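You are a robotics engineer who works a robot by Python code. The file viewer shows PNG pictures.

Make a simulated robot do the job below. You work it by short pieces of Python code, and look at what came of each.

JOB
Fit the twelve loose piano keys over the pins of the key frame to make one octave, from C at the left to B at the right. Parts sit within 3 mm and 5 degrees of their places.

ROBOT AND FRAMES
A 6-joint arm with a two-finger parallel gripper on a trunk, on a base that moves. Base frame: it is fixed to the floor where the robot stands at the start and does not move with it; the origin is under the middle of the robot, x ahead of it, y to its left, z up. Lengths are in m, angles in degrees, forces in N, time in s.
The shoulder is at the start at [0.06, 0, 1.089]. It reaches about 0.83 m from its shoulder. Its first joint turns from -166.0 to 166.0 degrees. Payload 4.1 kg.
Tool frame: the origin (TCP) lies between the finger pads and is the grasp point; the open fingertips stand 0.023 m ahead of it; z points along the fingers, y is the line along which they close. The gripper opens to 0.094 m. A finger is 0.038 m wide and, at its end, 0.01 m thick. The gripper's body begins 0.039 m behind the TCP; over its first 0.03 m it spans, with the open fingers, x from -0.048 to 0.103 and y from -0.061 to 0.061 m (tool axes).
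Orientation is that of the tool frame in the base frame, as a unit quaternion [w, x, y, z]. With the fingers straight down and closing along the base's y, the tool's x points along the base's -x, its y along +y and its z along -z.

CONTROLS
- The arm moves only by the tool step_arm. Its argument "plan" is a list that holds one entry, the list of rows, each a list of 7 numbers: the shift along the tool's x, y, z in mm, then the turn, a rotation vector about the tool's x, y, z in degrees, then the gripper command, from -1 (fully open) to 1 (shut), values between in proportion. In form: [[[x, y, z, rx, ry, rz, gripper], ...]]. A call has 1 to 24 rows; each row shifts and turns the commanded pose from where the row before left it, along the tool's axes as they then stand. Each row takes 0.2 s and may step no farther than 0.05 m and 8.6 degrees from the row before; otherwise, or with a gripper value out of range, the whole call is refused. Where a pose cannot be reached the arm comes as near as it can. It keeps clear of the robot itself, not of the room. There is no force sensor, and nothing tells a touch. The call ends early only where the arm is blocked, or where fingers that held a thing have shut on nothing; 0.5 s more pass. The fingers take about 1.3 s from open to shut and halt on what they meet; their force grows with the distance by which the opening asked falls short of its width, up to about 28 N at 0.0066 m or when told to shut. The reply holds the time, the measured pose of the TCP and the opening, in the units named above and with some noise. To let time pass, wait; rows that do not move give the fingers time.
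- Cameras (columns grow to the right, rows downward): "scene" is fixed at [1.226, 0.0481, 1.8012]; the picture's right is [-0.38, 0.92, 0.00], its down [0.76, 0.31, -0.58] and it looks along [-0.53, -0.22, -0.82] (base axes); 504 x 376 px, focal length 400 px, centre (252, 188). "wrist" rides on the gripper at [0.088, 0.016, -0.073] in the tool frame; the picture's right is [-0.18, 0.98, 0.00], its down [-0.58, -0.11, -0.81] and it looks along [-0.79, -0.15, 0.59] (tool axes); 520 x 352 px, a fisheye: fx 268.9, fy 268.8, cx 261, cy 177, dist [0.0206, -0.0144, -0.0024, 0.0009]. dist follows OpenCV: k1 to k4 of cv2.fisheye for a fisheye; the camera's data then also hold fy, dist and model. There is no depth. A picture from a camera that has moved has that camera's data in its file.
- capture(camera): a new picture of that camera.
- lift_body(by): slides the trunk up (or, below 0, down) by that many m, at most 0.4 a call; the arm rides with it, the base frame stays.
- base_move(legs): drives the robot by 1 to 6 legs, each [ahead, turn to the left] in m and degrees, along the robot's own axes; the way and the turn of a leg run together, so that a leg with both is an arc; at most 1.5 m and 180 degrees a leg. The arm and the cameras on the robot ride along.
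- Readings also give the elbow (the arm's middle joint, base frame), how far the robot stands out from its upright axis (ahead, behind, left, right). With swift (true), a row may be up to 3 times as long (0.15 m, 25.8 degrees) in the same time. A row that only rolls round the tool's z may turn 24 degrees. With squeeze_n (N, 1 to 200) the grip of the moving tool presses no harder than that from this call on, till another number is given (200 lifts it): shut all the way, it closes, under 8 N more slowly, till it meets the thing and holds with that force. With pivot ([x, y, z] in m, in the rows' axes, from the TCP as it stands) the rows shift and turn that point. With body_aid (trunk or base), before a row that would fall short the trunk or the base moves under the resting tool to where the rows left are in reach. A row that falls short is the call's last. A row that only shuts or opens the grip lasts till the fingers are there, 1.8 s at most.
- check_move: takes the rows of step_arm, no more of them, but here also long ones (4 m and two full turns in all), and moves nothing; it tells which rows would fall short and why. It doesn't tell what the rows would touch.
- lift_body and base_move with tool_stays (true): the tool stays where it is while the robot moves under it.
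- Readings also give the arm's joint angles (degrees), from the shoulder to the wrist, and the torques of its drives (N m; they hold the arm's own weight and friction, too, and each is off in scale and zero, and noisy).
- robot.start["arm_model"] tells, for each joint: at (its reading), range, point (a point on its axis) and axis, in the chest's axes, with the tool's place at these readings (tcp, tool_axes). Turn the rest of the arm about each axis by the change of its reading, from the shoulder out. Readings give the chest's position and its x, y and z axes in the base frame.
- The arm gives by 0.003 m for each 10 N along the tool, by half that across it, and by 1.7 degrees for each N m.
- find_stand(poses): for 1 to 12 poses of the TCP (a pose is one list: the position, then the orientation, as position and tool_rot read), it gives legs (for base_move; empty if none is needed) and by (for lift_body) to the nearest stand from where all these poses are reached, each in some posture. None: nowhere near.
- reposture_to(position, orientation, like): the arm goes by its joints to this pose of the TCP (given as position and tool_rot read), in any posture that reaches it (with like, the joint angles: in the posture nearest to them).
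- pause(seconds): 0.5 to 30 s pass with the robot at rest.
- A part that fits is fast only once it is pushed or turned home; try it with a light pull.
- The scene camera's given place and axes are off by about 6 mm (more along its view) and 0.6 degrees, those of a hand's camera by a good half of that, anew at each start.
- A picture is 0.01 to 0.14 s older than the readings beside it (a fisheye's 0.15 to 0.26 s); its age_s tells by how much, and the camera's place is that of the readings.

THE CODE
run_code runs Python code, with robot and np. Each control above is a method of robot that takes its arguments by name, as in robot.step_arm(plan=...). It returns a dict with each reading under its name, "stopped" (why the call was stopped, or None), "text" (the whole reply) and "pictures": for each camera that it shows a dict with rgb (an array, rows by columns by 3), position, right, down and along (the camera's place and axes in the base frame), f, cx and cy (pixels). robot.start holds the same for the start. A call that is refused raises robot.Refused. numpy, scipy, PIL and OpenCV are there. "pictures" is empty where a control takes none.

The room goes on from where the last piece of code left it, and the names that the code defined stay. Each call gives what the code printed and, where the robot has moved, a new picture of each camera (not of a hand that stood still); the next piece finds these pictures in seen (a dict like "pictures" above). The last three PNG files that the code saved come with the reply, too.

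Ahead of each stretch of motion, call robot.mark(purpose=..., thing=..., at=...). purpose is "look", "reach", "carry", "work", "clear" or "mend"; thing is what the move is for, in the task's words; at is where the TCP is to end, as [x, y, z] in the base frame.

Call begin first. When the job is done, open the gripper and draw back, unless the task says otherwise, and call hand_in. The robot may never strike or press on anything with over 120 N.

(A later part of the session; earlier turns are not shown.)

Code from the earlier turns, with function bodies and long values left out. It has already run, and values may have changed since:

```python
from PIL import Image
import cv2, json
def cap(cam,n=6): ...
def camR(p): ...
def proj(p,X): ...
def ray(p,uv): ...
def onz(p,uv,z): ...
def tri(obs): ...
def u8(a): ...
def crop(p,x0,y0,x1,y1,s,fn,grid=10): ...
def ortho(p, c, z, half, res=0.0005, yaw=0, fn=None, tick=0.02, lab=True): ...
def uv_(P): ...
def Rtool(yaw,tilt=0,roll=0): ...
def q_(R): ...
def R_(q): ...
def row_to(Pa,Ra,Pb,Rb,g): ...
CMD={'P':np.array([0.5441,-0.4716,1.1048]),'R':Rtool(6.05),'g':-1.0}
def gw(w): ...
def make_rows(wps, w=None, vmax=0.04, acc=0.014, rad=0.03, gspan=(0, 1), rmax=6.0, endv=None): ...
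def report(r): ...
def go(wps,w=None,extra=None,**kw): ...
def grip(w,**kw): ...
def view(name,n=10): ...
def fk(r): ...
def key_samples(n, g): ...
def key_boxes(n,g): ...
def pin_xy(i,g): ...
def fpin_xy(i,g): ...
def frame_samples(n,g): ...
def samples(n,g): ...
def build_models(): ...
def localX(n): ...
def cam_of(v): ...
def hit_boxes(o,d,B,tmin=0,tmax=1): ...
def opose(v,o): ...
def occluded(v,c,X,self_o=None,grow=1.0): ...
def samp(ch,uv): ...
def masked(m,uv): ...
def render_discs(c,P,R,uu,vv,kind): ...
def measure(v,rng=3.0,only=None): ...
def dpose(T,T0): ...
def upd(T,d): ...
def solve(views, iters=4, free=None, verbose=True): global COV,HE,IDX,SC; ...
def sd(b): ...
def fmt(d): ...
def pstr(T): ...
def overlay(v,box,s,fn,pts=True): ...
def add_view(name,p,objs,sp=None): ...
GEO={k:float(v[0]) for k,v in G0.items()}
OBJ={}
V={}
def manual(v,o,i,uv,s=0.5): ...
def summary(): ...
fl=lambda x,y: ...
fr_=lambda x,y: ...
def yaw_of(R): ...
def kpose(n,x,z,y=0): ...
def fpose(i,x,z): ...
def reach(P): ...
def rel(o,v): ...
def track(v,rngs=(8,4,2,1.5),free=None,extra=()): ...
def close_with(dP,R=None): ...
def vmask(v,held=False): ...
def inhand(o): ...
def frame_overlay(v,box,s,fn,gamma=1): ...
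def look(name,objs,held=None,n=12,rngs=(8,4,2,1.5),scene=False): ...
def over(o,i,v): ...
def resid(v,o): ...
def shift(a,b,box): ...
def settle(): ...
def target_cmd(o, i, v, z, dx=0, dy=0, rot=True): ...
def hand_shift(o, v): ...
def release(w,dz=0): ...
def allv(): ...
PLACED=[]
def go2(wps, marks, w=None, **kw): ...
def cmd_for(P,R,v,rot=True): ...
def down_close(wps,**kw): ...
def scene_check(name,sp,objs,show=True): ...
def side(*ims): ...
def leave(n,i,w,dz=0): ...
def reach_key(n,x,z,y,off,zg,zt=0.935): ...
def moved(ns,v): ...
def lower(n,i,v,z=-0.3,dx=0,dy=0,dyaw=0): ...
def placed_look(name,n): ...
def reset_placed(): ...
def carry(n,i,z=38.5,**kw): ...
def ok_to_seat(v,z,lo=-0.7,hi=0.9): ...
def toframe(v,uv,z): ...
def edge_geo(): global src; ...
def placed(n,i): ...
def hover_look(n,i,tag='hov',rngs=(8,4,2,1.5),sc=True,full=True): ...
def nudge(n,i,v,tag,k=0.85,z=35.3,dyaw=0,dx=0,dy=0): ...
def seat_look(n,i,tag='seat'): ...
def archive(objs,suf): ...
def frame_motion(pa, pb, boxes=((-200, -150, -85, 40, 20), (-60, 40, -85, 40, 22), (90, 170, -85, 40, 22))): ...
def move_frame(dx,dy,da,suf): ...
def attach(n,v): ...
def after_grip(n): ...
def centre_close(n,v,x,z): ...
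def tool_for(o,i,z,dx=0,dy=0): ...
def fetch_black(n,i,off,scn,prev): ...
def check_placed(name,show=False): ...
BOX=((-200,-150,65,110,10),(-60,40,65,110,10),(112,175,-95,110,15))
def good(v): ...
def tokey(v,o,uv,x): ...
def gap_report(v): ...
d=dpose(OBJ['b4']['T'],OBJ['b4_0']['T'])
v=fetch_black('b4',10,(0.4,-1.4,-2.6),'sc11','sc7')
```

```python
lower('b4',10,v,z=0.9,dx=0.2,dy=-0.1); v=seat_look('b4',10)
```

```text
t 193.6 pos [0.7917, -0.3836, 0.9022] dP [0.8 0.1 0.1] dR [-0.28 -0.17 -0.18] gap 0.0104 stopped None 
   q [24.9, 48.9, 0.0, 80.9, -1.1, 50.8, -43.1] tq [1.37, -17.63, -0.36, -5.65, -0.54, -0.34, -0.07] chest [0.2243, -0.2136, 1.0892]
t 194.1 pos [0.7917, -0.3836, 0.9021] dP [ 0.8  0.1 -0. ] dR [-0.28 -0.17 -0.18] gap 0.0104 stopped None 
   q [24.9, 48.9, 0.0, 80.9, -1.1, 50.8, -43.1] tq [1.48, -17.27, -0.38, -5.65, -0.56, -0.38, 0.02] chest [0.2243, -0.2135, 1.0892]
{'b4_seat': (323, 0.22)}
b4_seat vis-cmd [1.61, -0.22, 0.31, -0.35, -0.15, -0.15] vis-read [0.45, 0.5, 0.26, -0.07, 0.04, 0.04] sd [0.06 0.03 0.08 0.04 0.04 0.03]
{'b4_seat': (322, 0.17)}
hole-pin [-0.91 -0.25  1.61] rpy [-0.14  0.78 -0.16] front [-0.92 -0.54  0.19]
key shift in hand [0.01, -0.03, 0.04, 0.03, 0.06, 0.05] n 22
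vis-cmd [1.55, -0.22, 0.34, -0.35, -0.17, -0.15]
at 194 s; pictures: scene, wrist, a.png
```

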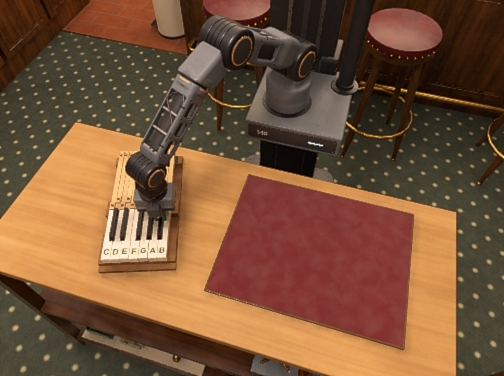

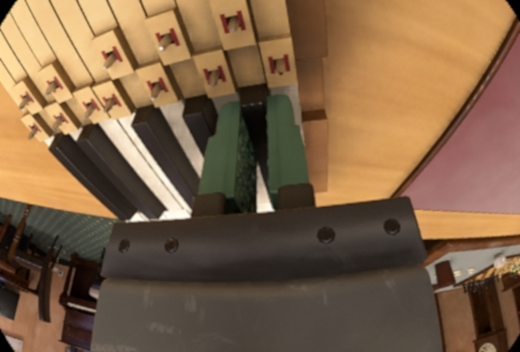

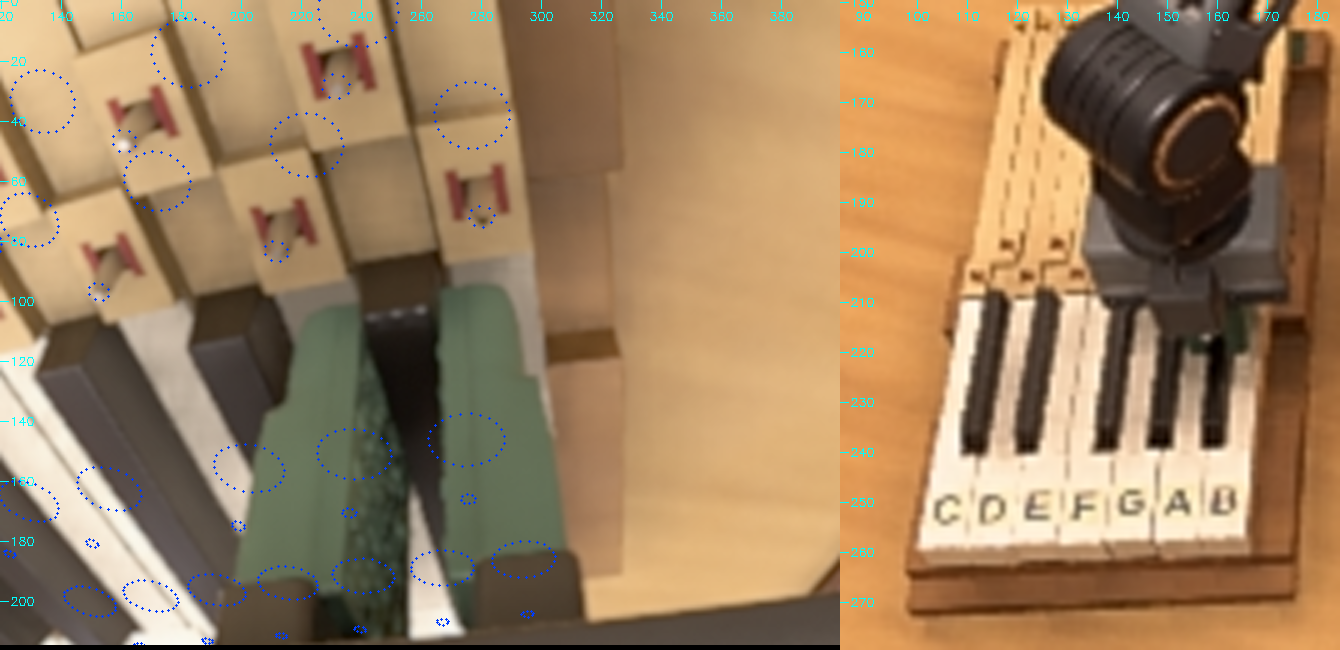

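```python
leave('b4',10,0.017)
Pe=np.array([0.60,-0.50,1.06])
robot.mark(purpose='clear',thing='piano keys',at=Pe.tolist())
go([(CMD['P']+[0,0,0.07],CMD['R']),(Pe,Rtool(25))],w=0.094,gspan=(0.35,1),rad=0.035,acc=0.012,vmax=0.04); r=robot.pause(seconds=1.0); report(r)
Pf,Rf=OBJ['frame']['T']
for o in PLACED: OBJ[o]['prior']=(OBJ[o]['prior'][0],[0.3,0.3,0.2],[0.4,0.1,0.2])
v=look('final',['frame']+PLACED,n=14,rngs=(3,2,1.5)); v['aux']=True
sp=cap('scene',4); print('frame motion since whites',np.round(frame_motion(V['sc7']['pic'],sp,BOX),2))
reset_placed()
sv=V['s_final']=dict(name='s_final',cam='scene',pic=sp,objs=list(PLACED),aux=True)
for o in PLACED: OBJ[o]['prior']=(OBJ[o]['T'],[1,1,2],[0.7,1.5,1])
for rng in (2,1.2):
    measure(v,rng); measure(sv,rng); solve([v,sv],3,free={'o:'+o for o in PLACED},verbose=False)
for o in sorted(PLACED,key=lambda o:OBJ[o]['slot']): print(OBJ[o]['slot'],o,end=' '); over(o,OBJ[o]['slot'],v)
crop(sp,85,140,195,280,8,'a.png'); crop(v['pic'],130,0,390,215,5,'b.png');
```

```text
t 194.9 pos [0.7928, -0.3851, 0.9019] dP [ 1.9 -1.4 -0.2] dR [-0.28 -0.17 -0.18] gap 0.0173 stopped None 
   q [25.0, 49.0, 0.0, 80.7, -1.0, 50.9, -43.2] tq [0.03, -17.16, -0.09, -4.95, -0.17, -0.04, 0.05] chest [0.2245, -0.2137, 1.0892]
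t 197.6 pos [0.6028, -0.4989, 1.0598] dP [ 2.8  1.1 -0.2] dR [-0.27  0.17 -0.04] gap 0.0939 stopped None 
   q [48.4, 16.7, 0.0, 104.0, -0.3, 59.2, -67.2] tq [-0.17, -11.62, -0.34, -5.68, -0.21, 0.01, 0.08] chest [0.2245, -0.2138, 1.0892]
t 198.6 pos [0.6027, -0.4989, 1.0599] dP [ 2.7  1.1 -0.1] dR [-0.27  0.17 -0.04] gap 0.0939 stopped None 
   q [48.4, 16.7, 0.0, 104.0, -0.4, 59.2, -67.1] tq [0.31, -12.26, -0.3, -5.6, -0.03, -0.05, 0.01] chest [0.2244, -0.2138, 1.0892]
{'final': (745, 0.82)}
final vis-cmd [2.52, 0.7, 0.52, -0.2, 0.08, 0.04] vis-read [-0.35, 0.32, 0.51, 0.04, -0.03, 0.03] sd [0.21 0.26 0.21 0.08 0.07 0.02]
[[-175.0, -0.0, -0.0], [-10.0, 0.03, -0.0], [143.5, 0.01, 0.01]]
frame motion since whites [0.01 0.   0.  ]
0 Cp hole-pin [-0.85 -0.22 -0.05] rpy [2.14 0.1  0.31] front [-0.88  0.5  -0.09]
1 b1p hole-pin [-0.42  1.17  1.51] rpy [-0.28  0.05  0.09] front [-0.42  1.34  1.42]
2 Dp hole-pin [-0.2   0.35 -1.94] rpy [ 3.02  0.57 -0.26] front [-0.2  -0.23 -3.24]
3 b2p hole-pin [ 0.15 -1.53 -0.52] rpy [ 1.6   0.36 -1.43] front [ 0.12 -4.12 -1.21]
4 Ep hole-pin [-1.25 -1.09  1.3 ] rpy [ 0.81 -0.02 -0.12] front [-1.26 -1.37  1.3 ]
5 Fp hole-pin [ 0.22  0.19 -1.16] rpy [0.54 0.22 0.37] front [ 0.17  1.05 -1.6 ]
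6 b3p hole-pin [-1.14  0.27 -6.87] rpy [ 3.18  1.84 -0.11] front [ -1.2    0.16 -10.25]
7 Gp hole-pin [-0.81  0.13  0.13] rpy [ 0.43  0.04 -0.43] front [-0.79 -0.87  0.05]
8 b5p hole-pin [-0.67  0.22 -3.81] rpy [1.11 1.   0.58] front [-0.69  1.29 -5.62]
9 Ap hole-pin [ 1.25 -0.18  2.13] rpy [0.86 0.62 0.25] front [1.25 0.41 0.67]
10 b4p hole-pin [-0.6   0.63 -0.37] rpy [-0.2  -0.33  0.07] front [-0.6   0.76  0.23]
11 Bp hole-pin [ 0.91 -0.21  1.28] rpy [ 0.18 -0.09  0.16] front [0.92 0.16 1.49]
at 199 s; pictures: scene, wrist, a.png, b.png
```

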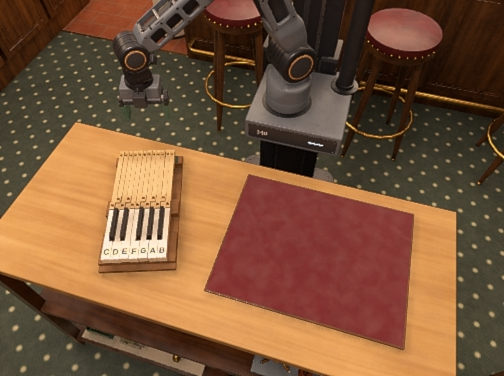

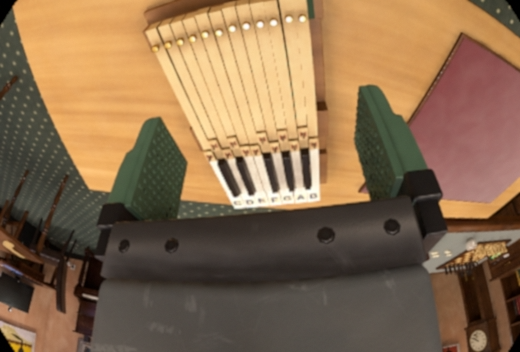

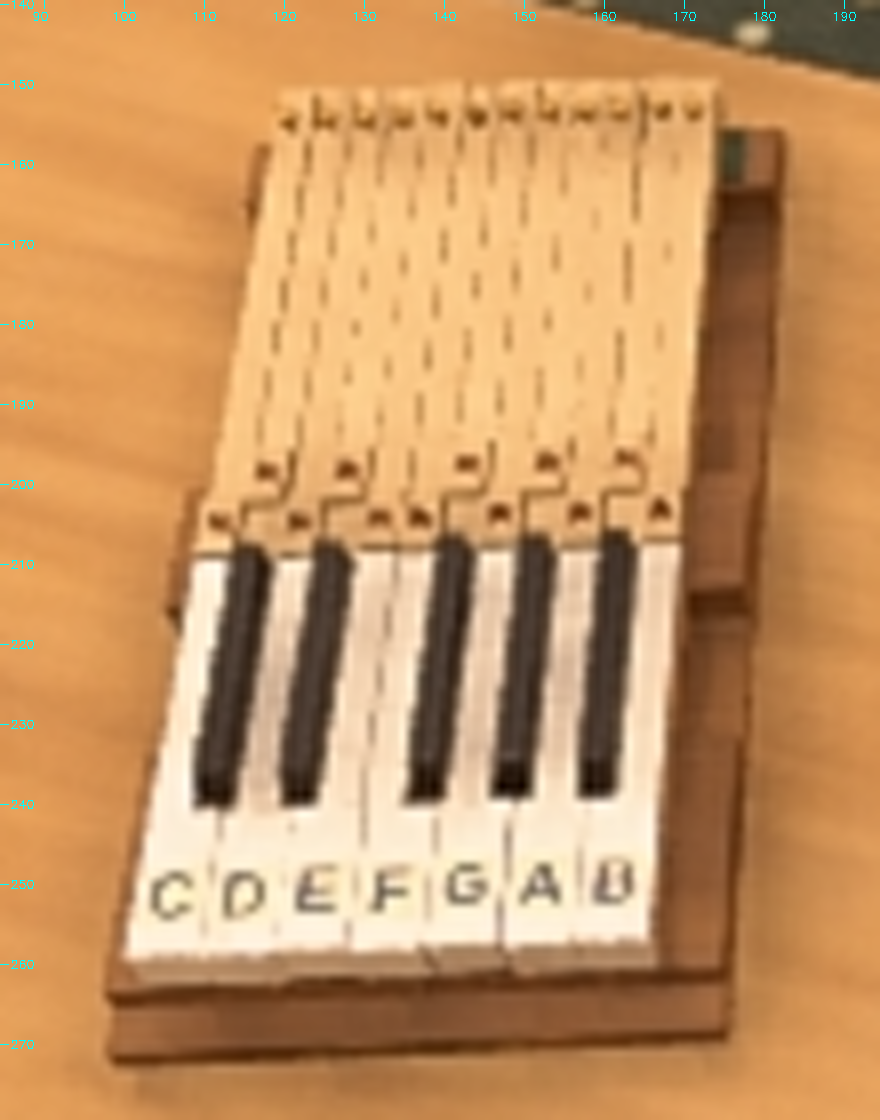

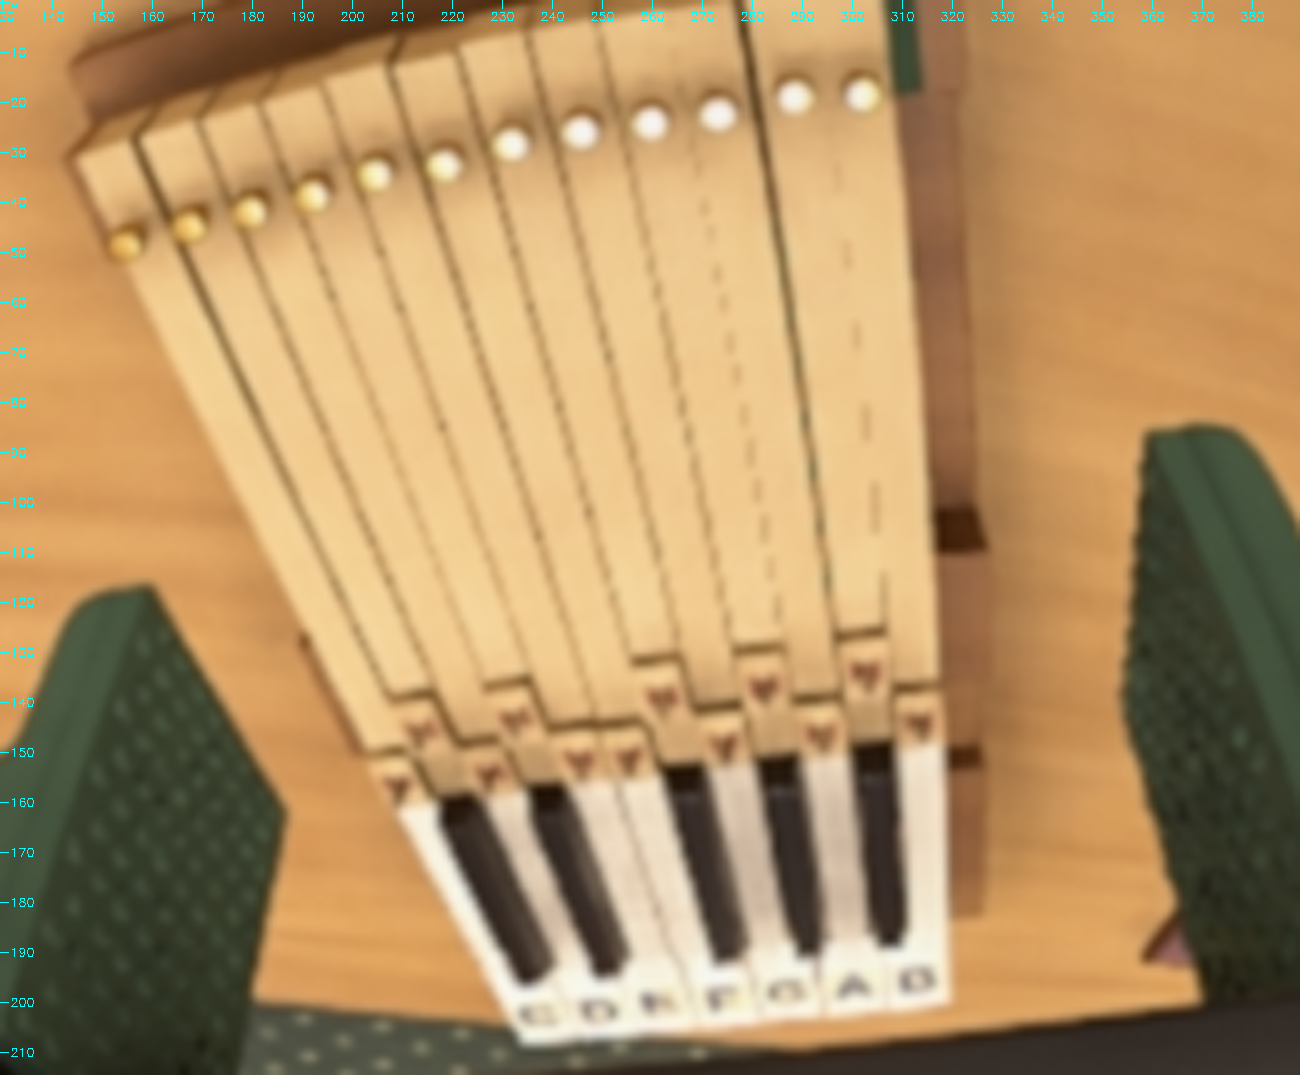

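```python
cs,cw=cam_of(sv),cam_of(v)
fs=lambda x,y:np.array([85+(x+.5)/8-.5,140+(y+.5)/8-.5]); fw=lambda x,y:np.array([130+(x+.5)/5-.5,(y+.5)/5-.5])
hs=[(219,521),(268,471),(299,521),(348,469),(379,518),(420,519),(467,463),(499,514),(548,462),(580,513),(627,459),(659,510)]
hw=[(398,786),(421,732),(490,774),(515,719),(580,761),(629,757),(662,699),(723,745),(764,688),(820,736),(866,676),(918,724)]
cw_=[(127,244),(189,227),(250,212),(313,196),(375,175),(444,166),(512,145),(581,133),(651,124),(718,115),(795,98),(862,95)]
Pf,Rf=OBJ['frame']['T']; rows=[]
for i in range(12):
    X,e=tri([(cs,fs(*hs[i])),(cw,fw(*hw[i]))]); a=Rf.inv().apply(X-Pf)-np.r_[pin_xy(i,GEO),25]
    b=toframe(v,[fw(*cw_[i])],27)[0]-[0,pin_xy(i,GEO)[1],0]
    print(i,'bushing off',a.round(1),' tail screw x, side',b[:2].round(1))
im=crop(sp,85,140,195,280,8,None); f=lambda X:np.round((proj(cs,Pf+Rf.apply(X))-[85,140]+.5)*8-.5).astype(int)
for x,z in ((GEO['xe'],22),(-200,20.3),(121-21,33.5),(33-21,33.5)):
    a,b=f([[x,-95,z],[x,95,z]]); cv2.line(im,tuple(map(int,a)),tuple(map(int,b)),(0,120,255),1)
Image.fromarray(im).save('a.png')
```

```text
0 bushing off [-0.8  0.2  2.5]  tail screw x, side [-180.3   -2.1]
1 bushing off [0.  0.2 2. ]  tail screw x, side [-179.9   -1. ]
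2 bushing off [0.2 0.2 1.8]  tail screw x, side [-179.3   -0.9]
3 bushing off [0.3 0.1 1.8]  tail screw x, side [-179.1   -0.7]
4 bushing off [-0.1 -0.3  1.5]  tail screw x, side [-180.3   -0.7]
5 bushing off [ 0.9 -0.   1.4]  tail screw x, side [-178.8   -0.5]
6 bushing off [-0.1 -0.1  2.1]  tail screw x, side [-180.2   -0.1]
7 bushing off [ 0.3 -0.6  1.8]  tail screw x, side [-179.8   -0.2]
8 bushing off [0.6 0.2 2. ]  tail screw x, side [-179.1   -0.3]
9 bushing off [ 1.2 -0.6  1.9]  tail screw x, side [-178.7   -1.1]
10 bushing off [0.7 0.1 2.1]  tail screw x, side [-180.     0.2]
11 bushing off [ 1.1 -0.8  1.7]  tail screw x, side [-178.9   -0.7]
at 199 s; pictures: a.png
```

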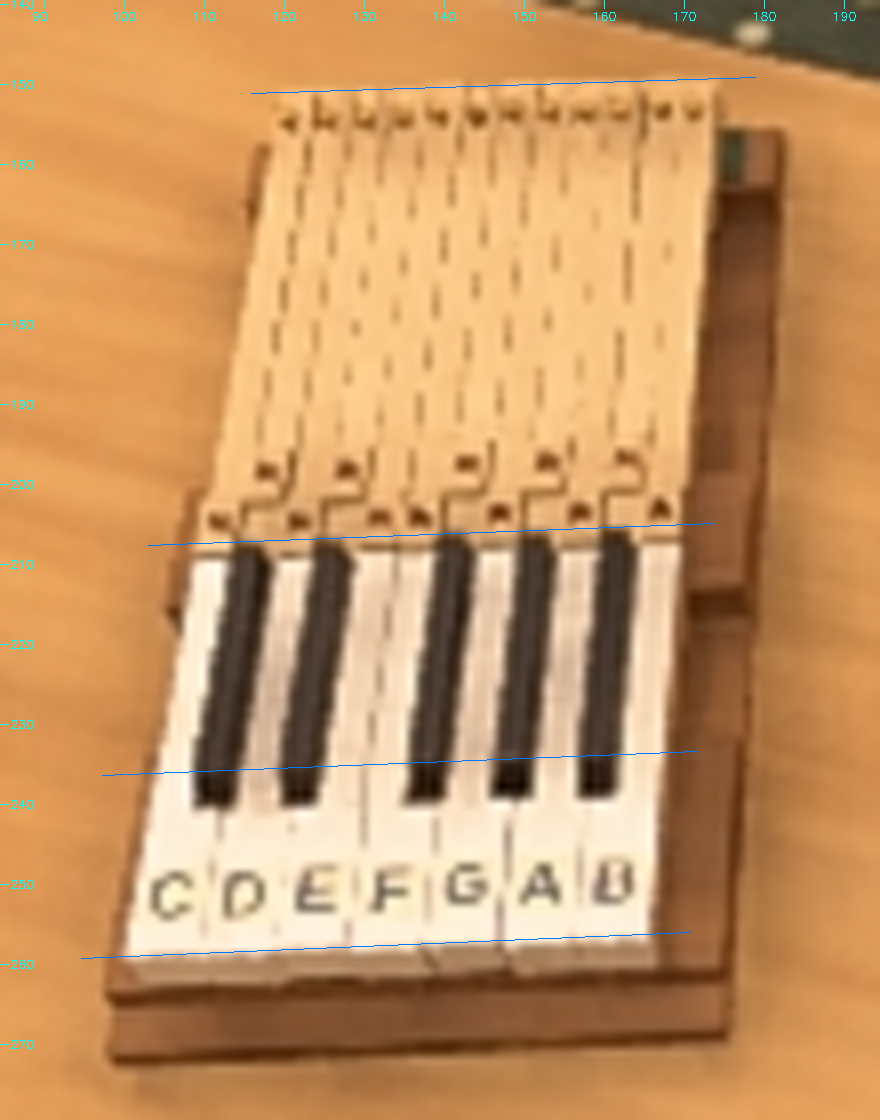

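Request:
hand_in()

```text
Handed in.
```

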